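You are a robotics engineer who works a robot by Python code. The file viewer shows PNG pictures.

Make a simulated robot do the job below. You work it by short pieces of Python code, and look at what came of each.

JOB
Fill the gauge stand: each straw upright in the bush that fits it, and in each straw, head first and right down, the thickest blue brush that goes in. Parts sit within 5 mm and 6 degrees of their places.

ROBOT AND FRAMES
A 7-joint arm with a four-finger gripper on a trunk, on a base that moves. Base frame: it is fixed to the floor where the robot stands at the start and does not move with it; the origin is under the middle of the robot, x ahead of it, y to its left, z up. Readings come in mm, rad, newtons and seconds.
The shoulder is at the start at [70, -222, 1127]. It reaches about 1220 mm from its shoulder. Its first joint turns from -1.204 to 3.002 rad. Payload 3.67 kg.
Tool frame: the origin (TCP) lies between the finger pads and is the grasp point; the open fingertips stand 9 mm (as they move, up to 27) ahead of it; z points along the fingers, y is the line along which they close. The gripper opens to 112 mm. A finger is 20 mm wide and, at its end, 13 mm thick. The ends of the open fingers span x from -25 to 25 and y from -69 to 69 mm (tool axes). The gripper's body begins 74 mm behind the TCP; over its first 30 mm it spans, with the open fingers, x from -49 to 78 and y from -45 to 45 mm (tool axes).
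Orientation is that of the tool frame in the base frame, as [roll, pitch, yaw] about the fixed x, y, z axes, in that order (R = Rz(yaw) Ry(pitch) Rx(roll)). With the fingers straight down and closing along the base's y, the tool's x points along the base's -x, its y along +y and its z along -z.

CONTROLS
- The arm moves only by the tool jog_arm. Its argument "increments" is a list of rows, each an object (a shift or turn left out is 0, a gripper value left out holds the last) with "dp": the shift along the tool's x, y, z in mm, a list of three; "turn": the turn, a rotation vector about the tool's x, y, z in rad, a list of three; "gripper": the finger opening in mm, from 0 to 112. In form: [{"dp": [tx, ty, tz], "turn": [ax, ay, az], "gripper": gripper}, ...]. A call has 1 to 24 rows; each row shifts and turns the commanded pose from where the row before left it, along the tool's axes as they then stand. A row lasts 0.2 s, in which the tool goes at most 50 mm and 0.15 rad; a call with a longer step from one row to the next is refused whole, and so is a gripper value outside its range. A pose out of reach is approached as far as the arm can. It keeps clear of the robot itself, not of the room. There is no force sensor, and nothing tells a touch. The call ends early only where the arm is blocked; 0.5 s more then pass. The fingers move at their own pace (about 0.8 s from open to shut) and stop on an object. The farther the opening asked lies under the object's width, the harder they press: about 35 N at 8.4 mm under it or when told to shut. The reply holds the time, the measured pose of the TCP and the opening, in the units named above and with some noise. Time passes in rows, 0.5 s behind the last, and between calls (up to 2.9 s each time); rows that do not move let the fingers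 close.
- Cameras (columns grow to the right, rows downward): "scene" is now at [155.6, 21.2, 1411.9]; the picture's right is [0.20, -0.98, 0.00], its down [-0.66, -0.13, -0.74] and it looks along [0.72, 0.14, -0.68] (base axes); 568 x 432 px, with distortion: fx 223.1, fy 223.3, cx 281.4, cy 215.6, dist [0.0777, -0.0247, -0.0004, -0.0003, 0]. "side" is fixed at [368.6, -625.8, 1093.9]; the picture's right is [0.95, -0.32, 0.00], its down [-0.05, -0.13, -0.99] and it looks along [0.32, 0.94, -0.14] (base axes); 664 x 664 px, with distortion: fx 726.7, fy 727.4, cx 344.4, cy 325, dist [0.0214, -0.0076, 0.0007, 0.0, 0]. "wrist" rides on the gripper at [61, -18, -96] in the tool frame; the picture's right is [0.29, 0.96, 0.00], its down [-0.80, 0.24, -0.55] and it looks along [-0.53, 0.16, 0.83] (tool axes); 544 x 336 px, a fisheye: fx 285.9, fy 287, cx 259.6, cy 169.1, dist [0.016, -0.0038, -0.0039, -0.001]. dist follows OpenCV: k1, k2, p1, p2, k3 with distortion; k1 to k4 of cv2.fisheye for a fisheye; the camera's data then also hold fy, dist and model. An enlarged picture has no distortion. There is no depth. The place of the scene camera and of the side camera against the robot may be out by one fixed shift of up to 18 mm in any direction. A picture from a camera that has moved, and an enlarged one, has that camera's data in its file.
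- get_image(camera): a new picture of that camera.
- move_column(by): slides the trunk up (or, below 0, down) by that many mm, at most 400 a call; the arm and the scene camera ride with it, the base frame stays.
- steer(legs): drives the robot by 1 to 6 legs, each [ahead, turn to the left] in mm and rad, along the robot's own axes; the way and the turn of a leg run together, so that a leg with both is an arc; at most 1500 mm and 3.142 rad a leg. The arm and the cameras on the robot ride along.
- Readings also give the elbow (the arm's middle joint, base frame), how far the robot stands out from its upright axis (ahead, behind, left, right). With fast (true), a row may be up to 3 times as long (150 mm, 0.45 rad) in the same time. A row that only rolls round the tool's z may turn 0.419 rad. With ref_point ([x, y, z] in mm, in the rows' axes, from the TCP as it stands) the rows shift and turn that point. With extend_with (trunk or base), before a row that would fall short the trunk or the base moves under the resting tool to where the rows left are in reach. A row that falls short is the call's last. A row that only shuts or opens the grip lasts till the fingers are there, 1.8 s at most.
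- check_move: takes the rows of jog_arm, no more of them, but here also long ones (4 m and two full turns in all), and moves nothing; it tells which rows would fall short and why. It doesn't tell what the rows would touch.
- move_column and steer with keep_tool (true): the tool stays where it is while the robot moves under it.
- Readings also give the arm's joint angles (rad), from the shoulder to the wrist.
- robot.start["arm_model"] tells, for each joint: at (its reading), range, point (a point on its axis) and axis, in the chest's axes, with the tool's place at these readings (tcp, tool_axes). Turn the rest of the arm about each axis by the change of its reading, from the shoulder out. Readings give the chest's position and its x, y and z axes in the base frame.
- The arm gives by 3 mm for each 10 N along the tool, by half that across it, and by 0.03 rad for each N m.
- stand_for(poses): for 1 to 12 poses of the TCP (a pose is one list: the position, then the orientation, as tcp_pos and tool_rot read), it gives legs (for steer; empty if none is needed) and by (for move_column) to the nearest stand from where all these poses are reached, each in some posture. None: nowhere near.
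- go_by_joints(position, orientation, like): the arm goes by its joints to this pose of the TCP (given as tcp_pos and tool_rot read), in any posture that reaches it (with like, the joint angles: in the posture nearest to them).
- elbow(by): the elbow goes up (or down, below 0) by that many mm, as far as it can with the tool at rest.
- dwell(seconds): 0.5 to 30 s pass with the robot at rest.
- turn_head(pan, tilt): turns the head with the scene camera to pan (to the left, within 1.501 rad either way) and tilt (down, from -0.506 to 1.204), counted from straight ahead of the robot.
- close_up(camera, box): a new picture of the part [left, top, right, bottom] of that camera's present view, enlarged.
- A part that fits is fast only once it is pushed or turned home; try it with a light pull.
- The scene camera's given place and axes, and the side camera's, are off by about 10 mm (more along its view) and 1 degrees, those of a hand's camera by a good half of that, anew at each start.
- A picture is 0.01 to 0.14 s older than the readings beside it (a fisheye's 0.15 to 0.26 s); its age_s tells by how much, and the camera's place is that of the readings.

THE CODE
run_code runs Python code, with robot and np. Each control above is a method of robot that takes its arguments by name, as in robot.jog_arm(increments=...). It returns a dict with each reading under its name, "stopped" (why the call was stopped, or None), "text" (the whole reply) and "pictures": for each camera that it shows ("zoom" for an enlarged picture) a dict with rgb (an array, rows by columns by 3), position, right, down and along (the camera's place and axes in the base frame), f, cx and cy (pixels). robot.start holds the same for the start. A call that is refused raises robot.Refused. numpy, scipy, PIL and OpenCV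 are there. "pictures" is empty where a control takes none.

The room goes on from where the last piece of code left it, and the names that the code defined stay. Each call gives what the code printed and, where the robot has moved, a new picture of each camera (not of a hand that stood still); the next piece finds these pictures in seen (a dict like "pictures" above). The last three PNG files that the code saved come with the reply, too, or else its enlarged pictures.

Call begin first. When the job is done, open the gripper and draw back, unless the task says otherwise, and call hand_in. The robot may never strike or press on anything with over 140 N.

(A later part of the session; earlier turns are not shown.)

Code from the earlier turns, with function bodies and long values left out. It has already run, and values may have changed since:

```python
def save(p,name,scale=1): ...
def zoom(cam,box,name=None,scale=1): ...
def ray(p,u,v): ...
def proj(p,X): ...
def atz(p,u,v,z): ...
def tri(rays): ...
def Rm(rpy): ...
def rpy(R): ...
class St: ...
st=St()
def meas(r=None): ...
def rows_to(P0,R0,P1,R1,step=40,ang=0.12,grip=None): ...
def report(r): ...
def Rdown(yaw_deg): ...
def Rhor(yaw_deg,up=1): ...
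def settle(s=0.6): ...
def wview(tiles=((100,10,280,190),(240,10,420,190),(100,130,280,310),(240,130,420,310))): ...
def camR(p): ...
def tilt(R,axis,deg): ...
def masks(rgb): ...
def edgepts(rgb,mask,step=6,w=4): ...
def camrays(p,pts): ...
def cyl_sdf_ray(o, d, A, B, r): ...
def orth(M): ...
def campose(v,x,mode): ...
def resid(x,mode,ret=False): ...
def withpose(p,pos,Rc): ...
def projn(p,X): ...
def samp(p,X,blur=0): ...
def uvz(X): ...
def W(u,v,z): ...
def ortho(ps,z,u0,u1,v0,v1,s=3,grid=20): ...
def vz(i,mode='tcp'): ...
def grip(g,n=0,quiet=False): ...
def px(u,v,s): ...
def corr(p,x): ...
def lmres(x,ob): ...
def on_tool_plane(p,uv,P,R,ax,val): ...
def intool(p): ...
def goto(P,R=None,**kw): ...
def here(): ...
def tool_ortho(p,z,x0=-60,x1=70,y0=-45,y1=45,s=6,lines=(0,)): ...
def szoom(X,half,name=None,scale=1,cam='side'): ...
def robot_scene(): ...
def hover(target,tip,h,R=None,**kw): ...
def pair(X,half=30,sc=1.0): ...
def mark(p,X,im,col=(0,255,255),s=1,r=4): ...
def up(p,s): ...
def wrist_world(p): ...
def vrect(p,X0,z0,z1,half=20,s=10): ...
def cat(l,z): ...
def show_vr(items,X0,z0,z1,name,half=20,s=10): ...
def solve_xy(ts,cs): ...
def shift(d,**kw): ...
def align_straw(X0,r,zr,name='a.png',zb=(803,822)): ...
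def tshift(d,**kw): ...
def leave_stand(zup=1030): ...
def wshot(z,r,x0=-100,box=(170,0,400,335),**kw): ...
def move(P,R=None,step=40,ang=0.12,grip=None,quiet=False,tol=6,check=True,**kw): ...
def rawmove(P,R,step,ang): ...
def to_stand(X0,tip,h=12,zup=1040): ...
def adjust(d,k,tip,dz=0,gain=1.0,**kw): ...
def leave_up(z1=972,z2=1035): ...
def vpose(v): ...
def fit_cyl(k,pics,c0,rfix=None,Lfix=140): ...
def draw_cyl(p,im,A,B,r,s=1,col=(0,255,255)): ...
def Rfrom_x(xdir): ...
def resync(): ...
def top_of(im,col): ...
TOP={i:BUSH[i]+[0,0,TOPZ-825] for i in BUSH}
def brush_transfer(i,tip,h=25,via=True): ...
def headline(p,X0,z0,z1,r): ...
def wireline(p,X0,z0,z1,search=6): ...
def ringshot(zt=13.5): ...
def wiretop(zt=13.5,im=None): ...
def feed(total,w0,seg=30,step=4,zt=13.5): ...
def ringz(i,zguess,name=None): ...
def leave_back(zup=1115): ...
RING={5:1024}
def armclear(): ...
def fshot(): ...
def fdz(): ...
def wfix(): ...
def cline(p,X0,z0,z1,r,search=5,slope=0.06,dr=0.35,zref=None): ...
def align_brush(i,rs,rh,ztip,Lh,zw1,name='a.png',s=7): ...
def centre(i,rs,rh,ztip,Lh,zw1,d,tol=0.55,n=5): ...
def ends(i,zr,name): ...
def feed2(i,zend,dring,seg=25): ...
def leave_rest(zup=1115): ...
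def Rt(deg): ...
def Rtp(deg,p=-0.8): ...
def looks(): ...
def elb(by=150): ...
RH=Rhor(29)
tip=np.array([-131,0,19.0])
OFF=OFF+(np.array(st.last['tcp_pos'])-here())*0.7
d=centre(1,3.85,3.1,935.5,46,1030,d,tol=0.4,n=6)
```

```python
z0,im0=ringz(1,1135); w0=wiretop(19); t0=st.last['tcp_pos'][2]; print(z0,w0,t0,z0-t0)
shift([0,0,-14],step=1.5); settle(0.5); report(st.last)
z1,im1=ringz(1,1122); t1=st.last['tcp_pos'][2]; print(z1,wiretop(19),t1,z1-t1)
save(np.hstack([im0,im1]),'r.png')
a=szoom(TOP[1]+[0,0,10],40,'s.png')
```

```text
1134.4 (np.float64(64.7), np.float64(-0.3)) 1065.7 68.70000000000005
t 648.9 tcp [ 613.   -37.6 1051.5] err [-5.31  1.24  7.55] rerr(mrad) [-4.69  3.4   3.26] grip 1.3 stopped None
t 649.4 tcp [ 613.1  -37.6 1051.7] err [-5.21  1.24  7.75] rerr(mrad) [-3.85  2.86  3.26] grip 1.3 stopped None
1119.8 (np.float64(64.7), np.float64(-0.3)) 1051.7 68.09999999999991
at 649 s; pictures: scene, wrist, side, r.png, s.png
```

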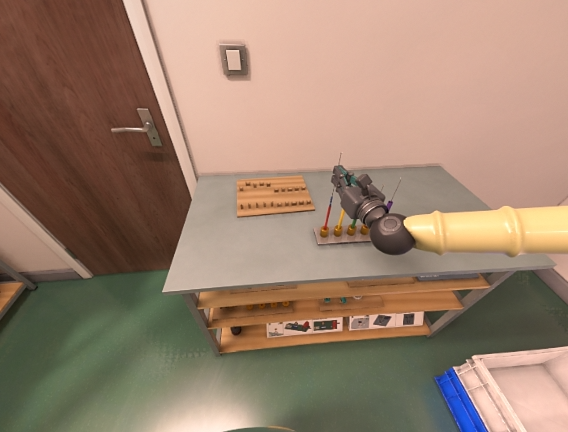

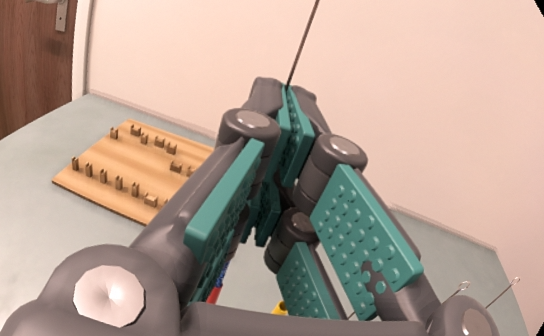

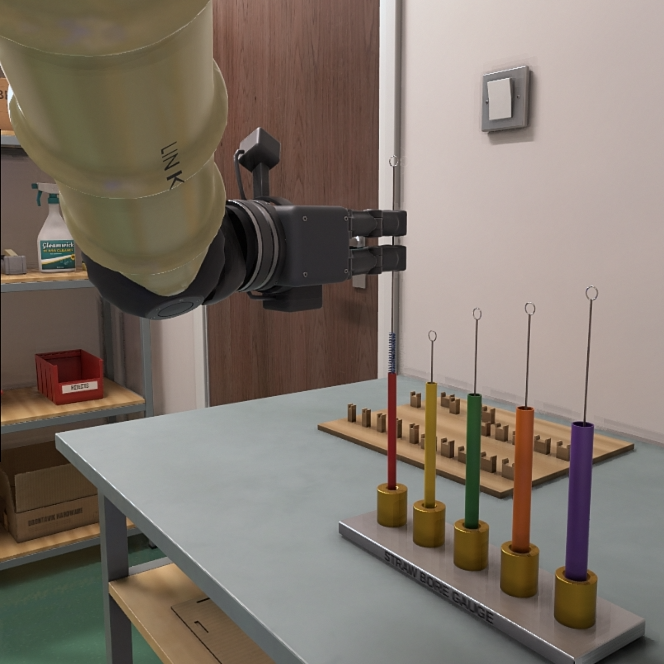

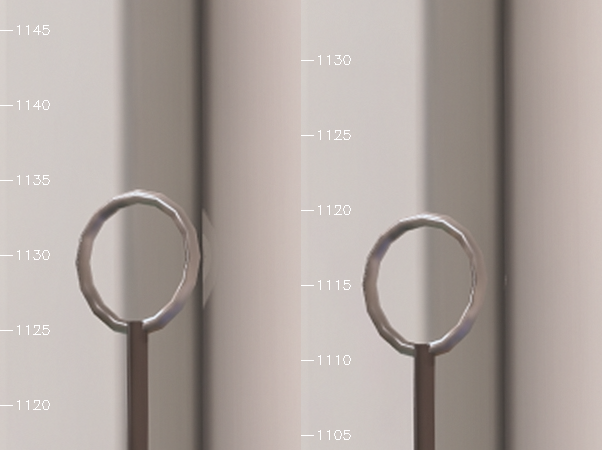

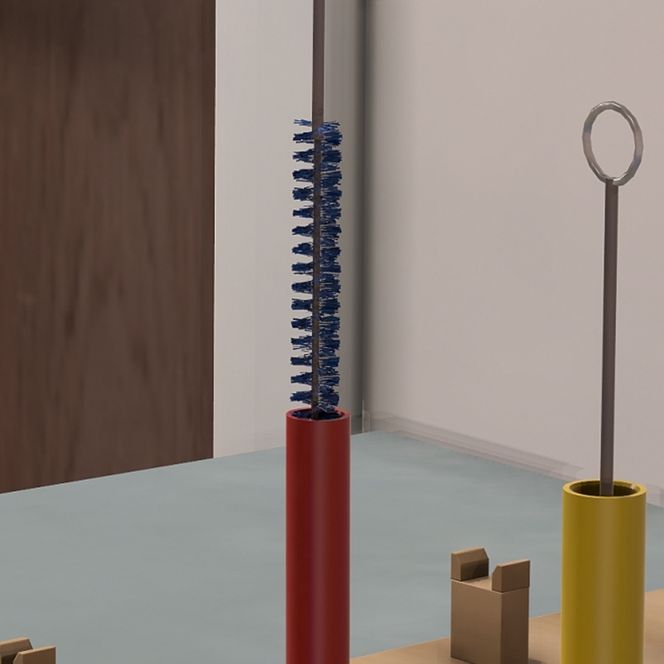

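```python
shift([0.2,-0.8,0],step=1,quiet=True)
ims=feed2(1,965,67,seg=23); armclear()
save(np.hstack(ims),'r.png')
a=szoom(TOP[1]+[0,0,20],100,'s.png')
```

```text
tcp z 1030.3 err [-0.49 -1.18 -1.09] ring 1098.39 ring-tcp 68.1 grip 1.3
tcp z 1007.8 err [ 1.31 -1.18 -1.46] ring 1076.46 ring-tcp 68.7 grip 1.3
tcp z 986.5 err [-0.29 -1.78 -0.63] ring 1054.93 ring-tcp 68.4 grip 1.3
tcp z 964.5 err [ 0.31 -2.58 -0.5 ] ring 1033.0 ring-tcp 68.5 grip 1.3
arm axis to tops {1: 245, 2: 236, 3: 243, 4: 258, 5: 279} elbow [ 340.1 -568.2 1187.6]
at 658 s; pictures: scene, wrist, side, r.png, s.png
```

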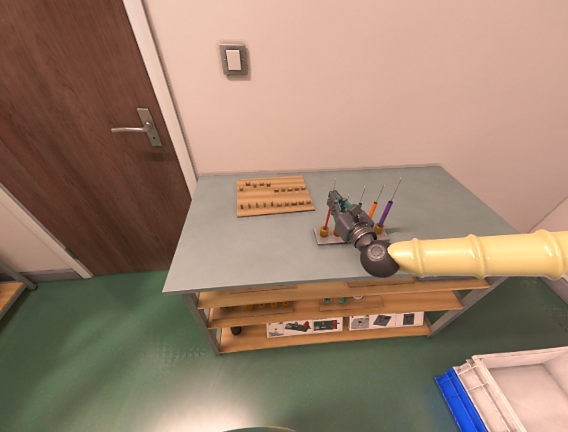

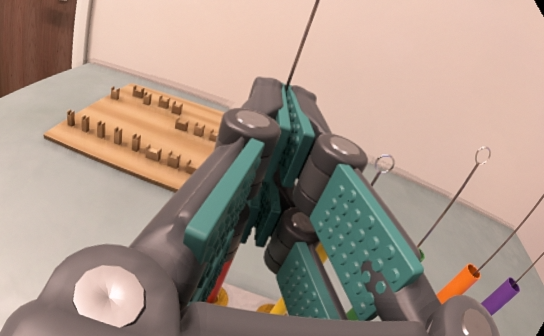

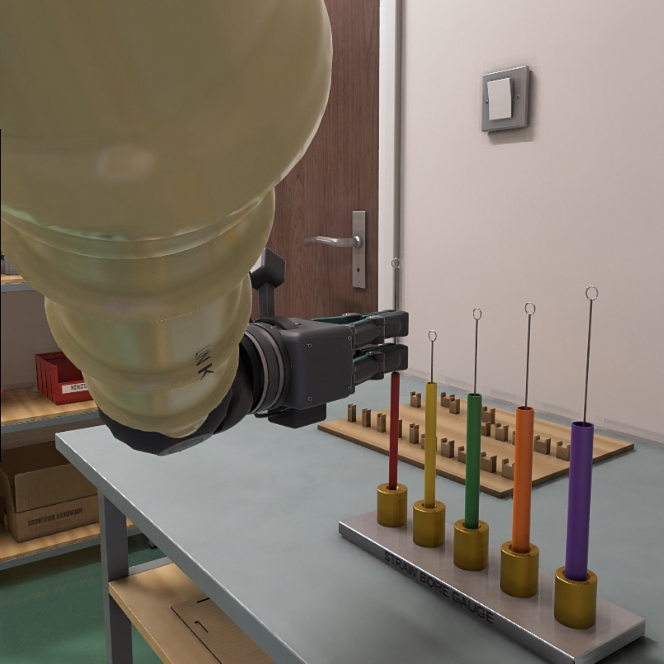

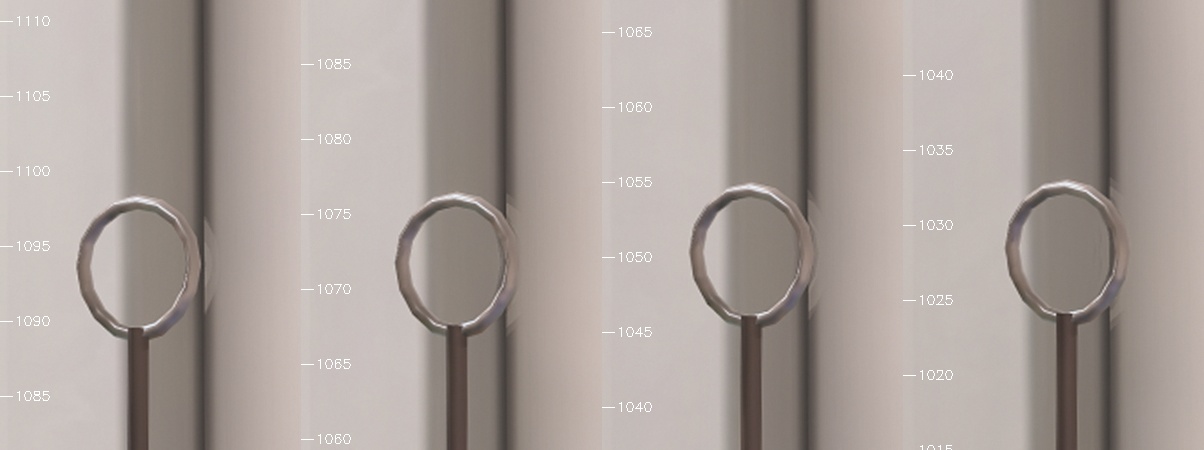

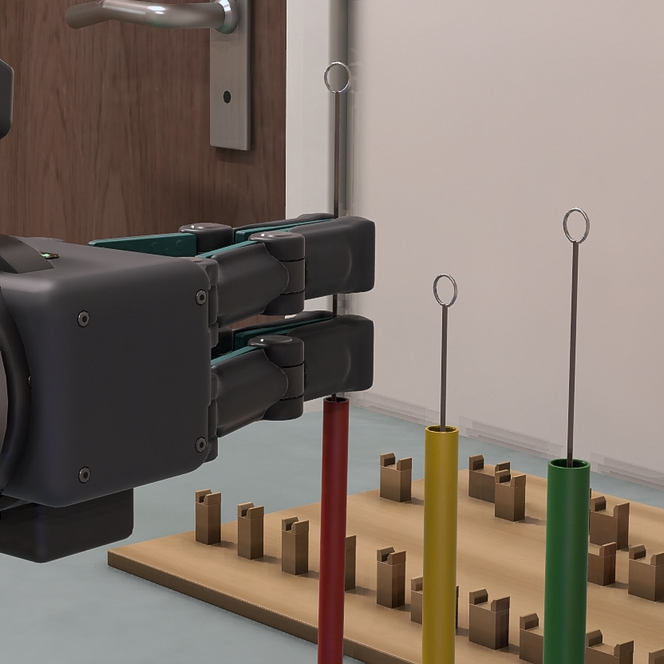

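```python
shift([-0.8,1.6,0.5],step=1); settle(0.5); report(st.last)
a=szoom(TOP[1]+[0,0,-20],100)
grip(9,3); z1,im1=ringz(1,993); print(z1)
b=szoom(TOP[1]+[0,0,20],100)
save(np.hstack([a['rgb'],b['rgb']]),'s.png')
```

```text
t 658.6 tcp [614.4 -39.6 964.6] err [-3.31 -1.56  8.67] rerr(mrad) [-3.    2.33  2.26] grip 1.3 stopped None
t 659.1 tcp [614.5 -39.6 964.6] err [-3.21 -1.56  8.67] rerr(mrad) [-4.58  3.55  6.26] grip 1.3 stopped None
t 660.2 tcp [613.6 -39.4 964.3] err [-4.11 -1.36  8.37] rerr(mrad) [-4.3   3.89  1.26] grip 8.2 stopped None
992.13
at 660 s; pictures: scene, wrist, side, s.png
```

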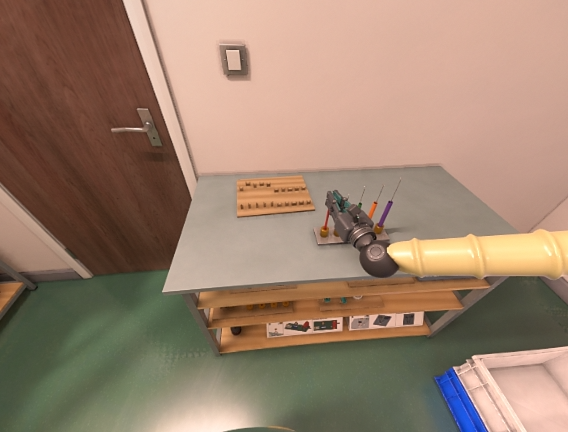

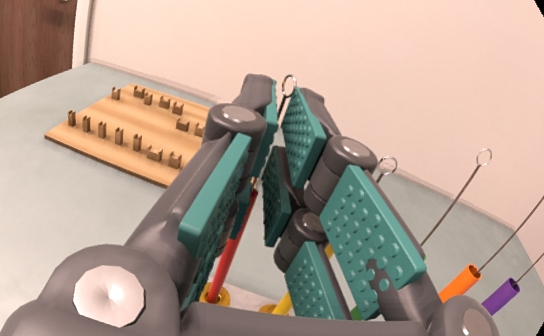

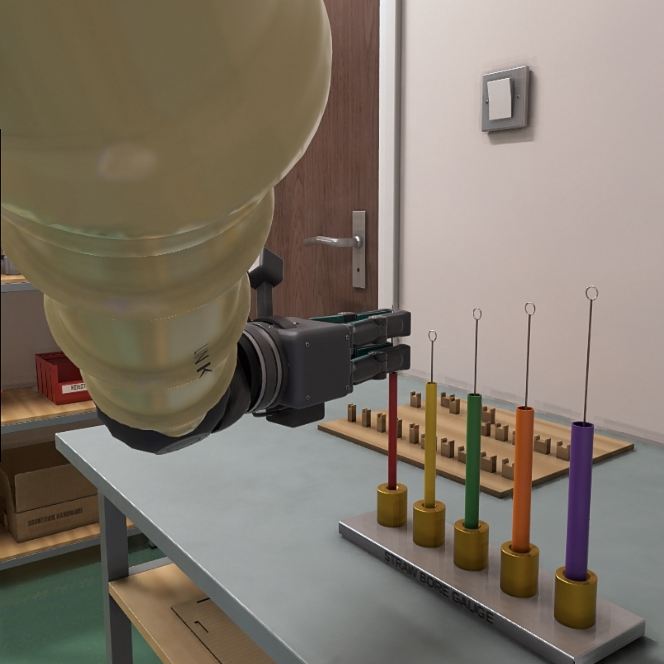

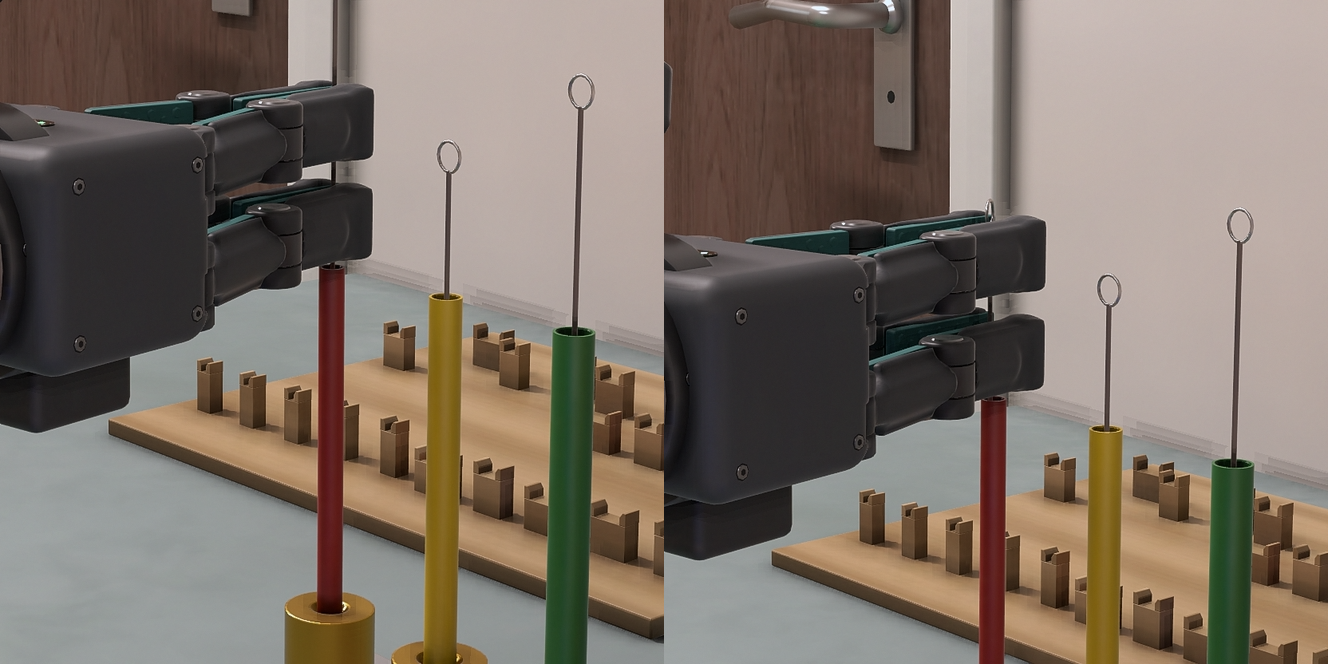

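```python
grip(24,3)
tshift([0,0,-45],step=10)
z1,im1=ringz(1,992); print(z1); RING[1]=992
p=here(); goto([p[0],p[1],1115],step=30); armclear()
b=szoom(TOP[3]+[0,0,-20],150,'s.png')
```

```text
t 661.4 tcp [613.8 -39.8 964. ] err [-3.91 -1.76  8.07] rerr(mrad) [-3.27  3.5   3.26] grip 24.1 stopped None
t 662.9 tcp [574.8 -60.4 964.2] err [-3.55 -0.55  8.27] rerr(mrad) [-3.44  3.35  4.26] grip 24.1 stopped None
992.13
t 664.5 tcp [ 574.   -59.5 1111.6] err [-4.35  0.35  6.17] rerr(mrad) [-3.49  4.63  1.26] grip 24.1 stopped None
arm axis to tops {1: 311, 2: 311, 3: 304, 4: 312, 5: 325} elbow [ 273.4 -603.8 1280. ]
at 664 s; pictures: scene, wrist, side, s.png
```

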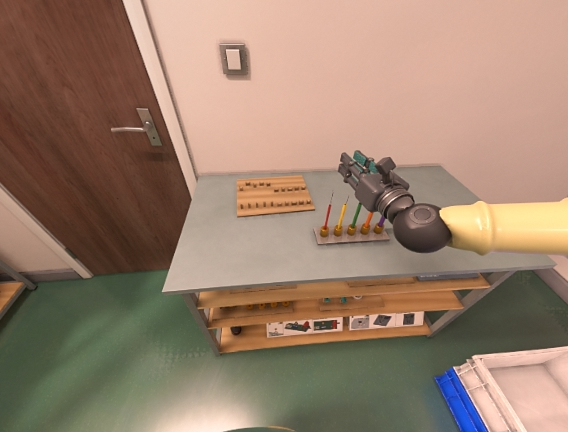

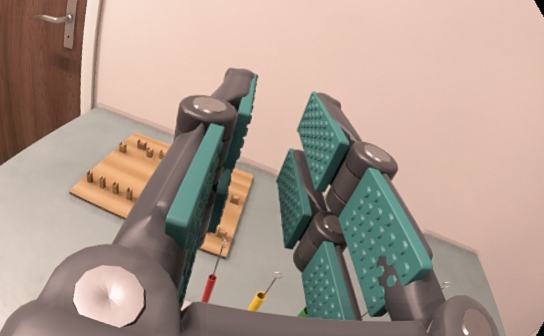

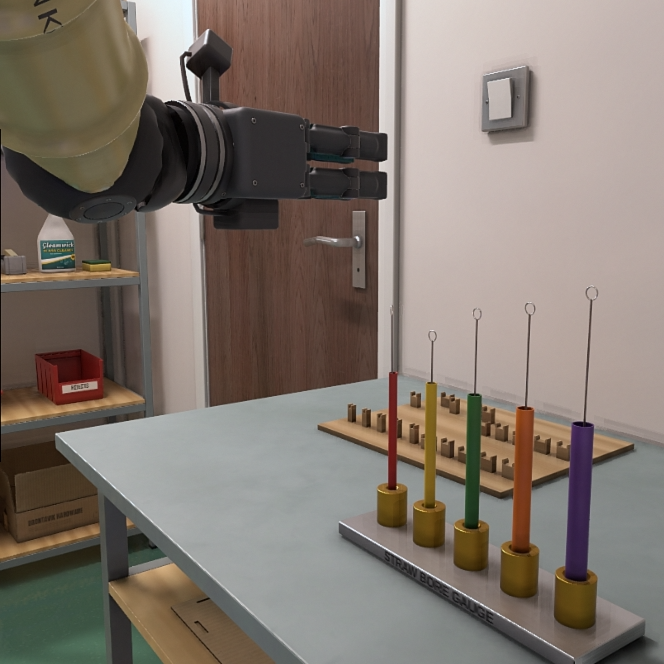

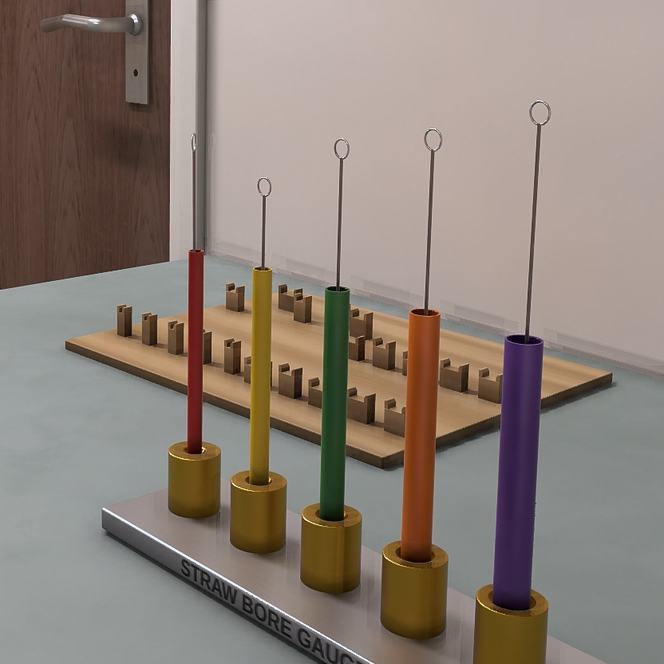

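```python
p=here(); goto([p[0]-40,p[1]+30,1170],step=30,grip=80); armclear()
settle(2.0); report(st.last)
rs={1:3.85}
ims=[]
for i in range(1,6):
    z,im=ringz(i,RING[i]); ims.append(im)
    out=[]
    for cam in ('side','scene'):
        pz=szoom([TOP[i][0],TOP[i][1],880],70,cam=cam)
        try:
            l=cline(pz,TOP[i],840,925,2.85+i,search=4,slope=0.04,dr=0.5)
            out.append((cam,'off at bush',round(cat(l,825),2),'lean deg',round(np.degrees(l['k']),2),'r',round(l['r'],2)))
        except Exception as e: out.append((cam,str(e)))
    print(i,'ring',z,'expected',RING[i],out)
save(np.hstack(ims),'r.png')
now=robot.get_image(camera='side')['pictures']['side']['rgb']; s0=robot.start['pictures']['side']['rgb']
save(np.hstack([s0,now]),'cmp.png')
zoom('scene',(190,270,480,400),'shelf.png',2)
```

```text
t 665.6 tcp [ 533.6  -28.8 1167.8] err [-4.75  1.05  7.37] rerr(mrad) [-3.01  6.1   3.45] grip 79.5 stopped None
arm axis to tops {1: 358, 2: 366, 3: 362, 4: 372, 5: 386} elbow [ 272.1 -583.4 1328.3]
t 667.6 tcp [ 533.9  -29.2 1167.5] err [-4.45  0.65  7.07] rerr(mrad) [-1.4   3.53  3.45] grip 79.5 stopped None
1 ring 992.13 expected 992 [('side', 'off at bush', np.float64(-0.31), 'lean deg', np.float64(-0.11), 'r', np.float64(3.8)), ('scene', 'off at bush', np.float64(0.56), 'lean deg', np.float64(0.0), 'r', np.float64(3.8))]
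2 ring 975.87 expected 977 [('side', 'off at bush', np.float64(0.19), 'lean deg', np.float64(-0.23), 'r', np.float64(4.6)), ('scene', 'off at bush', np.float64(0.56), 'lean deg', np.float64(0.0), 'r', np.float64(4.7))]
3 ring 999.47 expected 1000 [('side', 'off at bush', np.float64(-0.16), 'lean deg', np.float64(-0.11), 'r', np.float64(5.45)), ('scene', 'off at bush', np.float64(0.17), 'lean deg', np.float64(0.0), 'r', np.float64(5.5))]
4 ring 1008.53 expected 1009 [('side', 'off at bush', np.float64(0.26), 'lean deg', np.float64(-0.11), 'r', np.float64(6.35)), ('scene', 'off at bush', np.float64(-0.19), 'lean deg', np.float64(0.0), 'r', np.float64(6.35))]
5 ring 1023.6 expected 1024 [('side', 'off at bush', np.float64(0.06), 'lean deg', np.float64(-0.46), 'r', np.float64(7.35)), ('scene', 'off at bush', np.float64(-0.39), 'lean deg', np.float64(0.23), 'r', np.float64(7.35))]
at 668 s; pictures: scene, wrist, side, r.png, cmp.png, shelf.png
```

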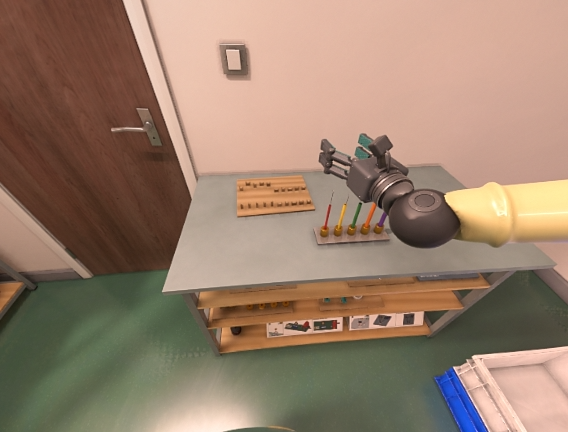

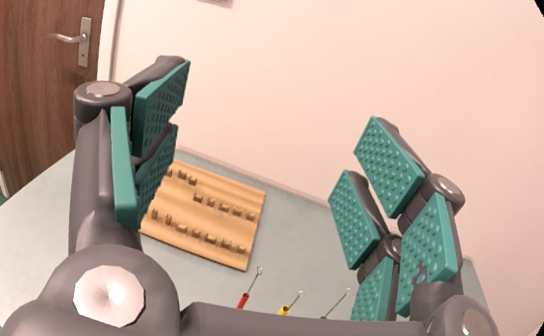

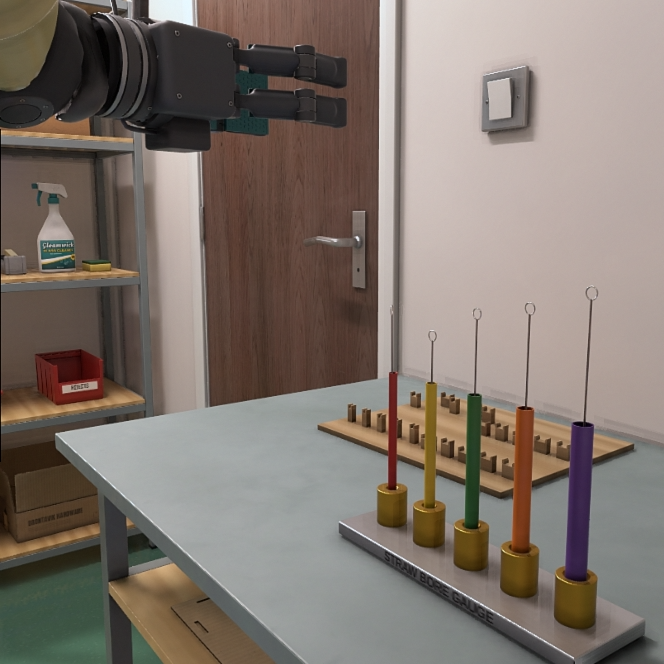

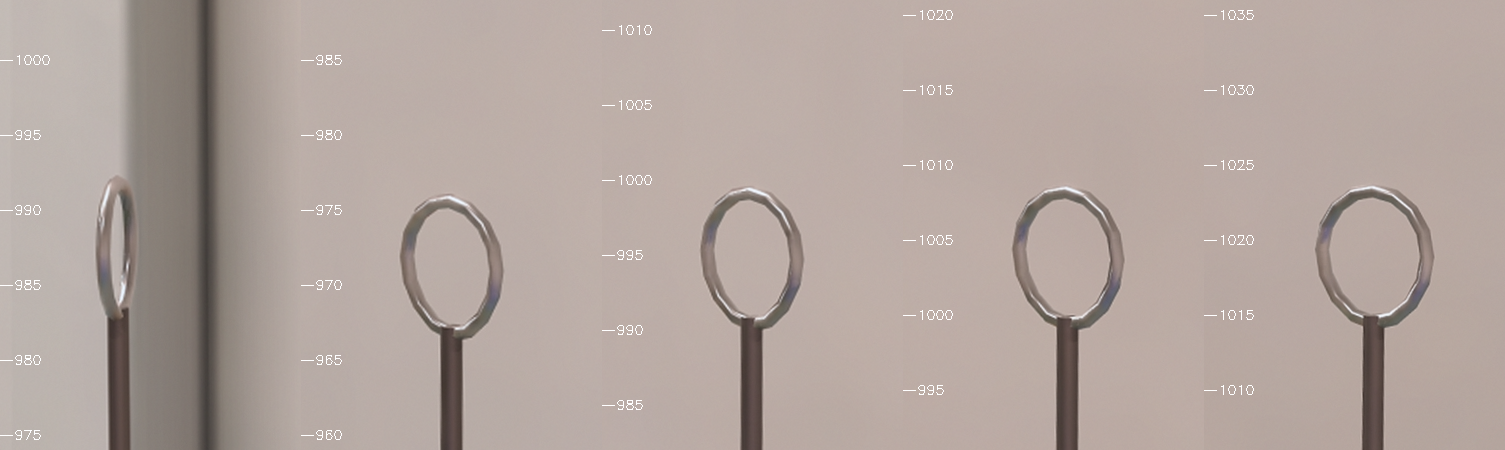

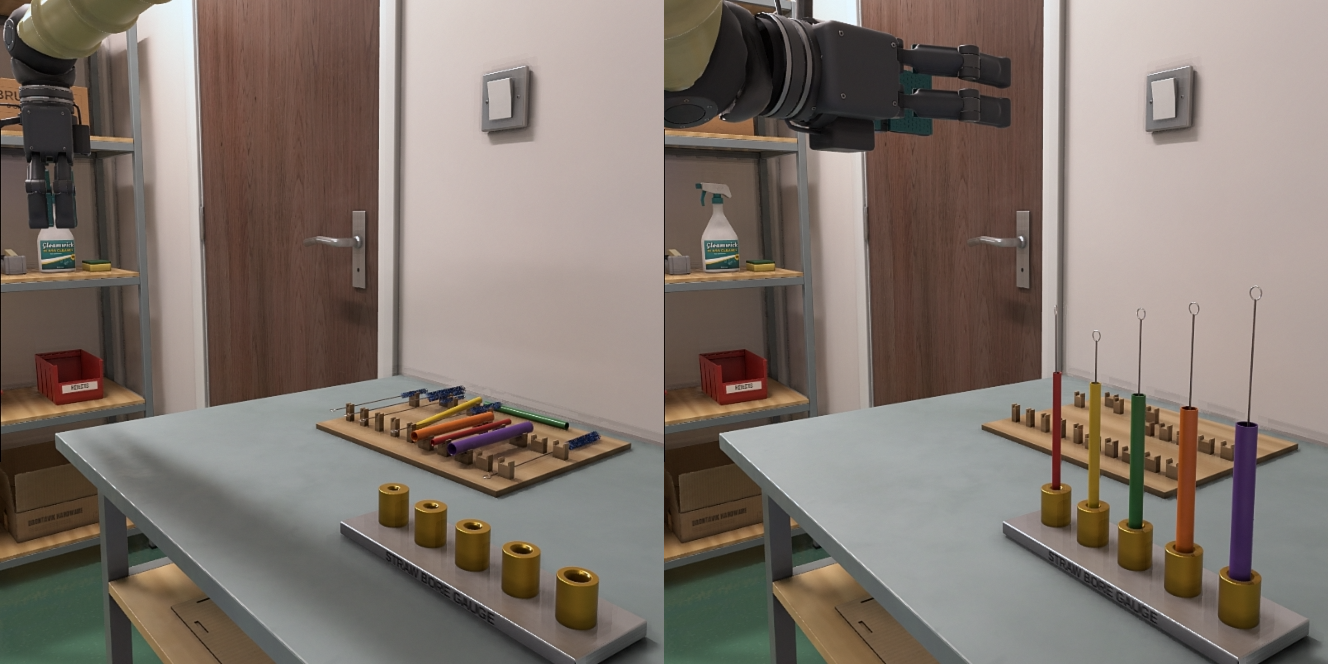

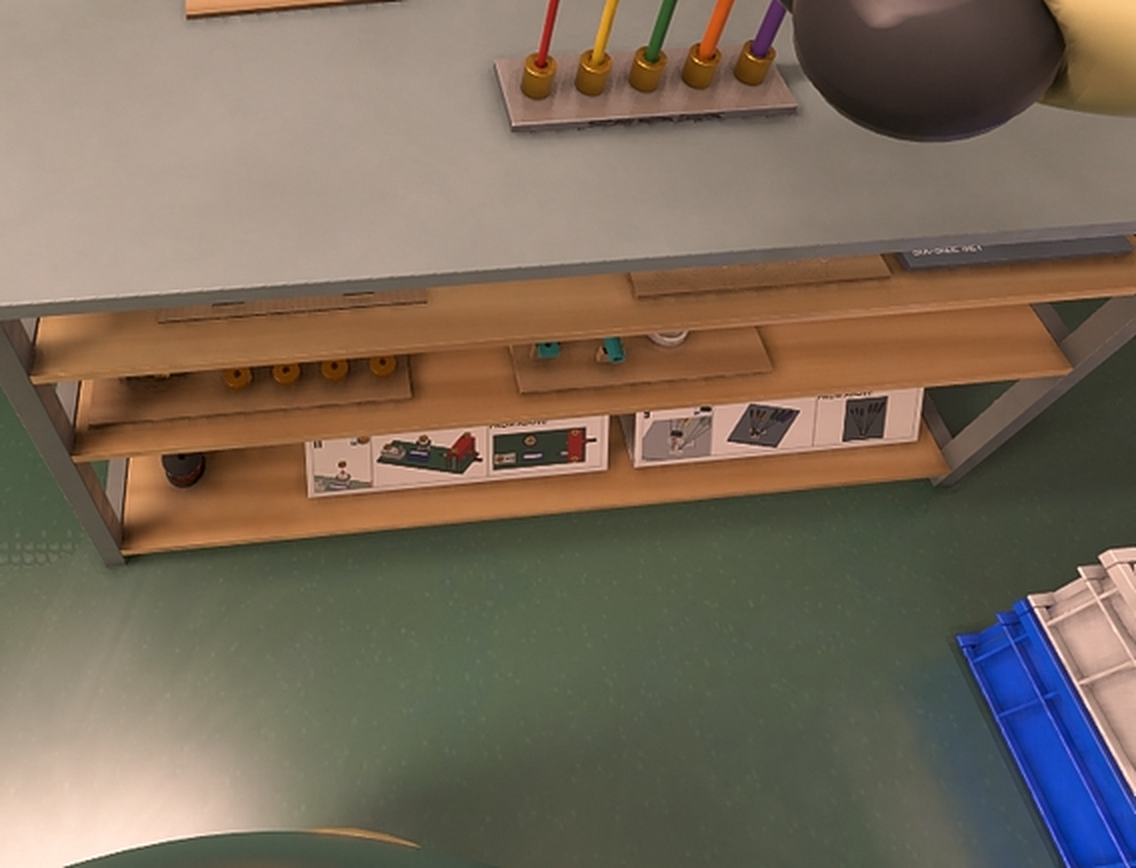

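Request:
hand_in()

```text
Handed in.
```

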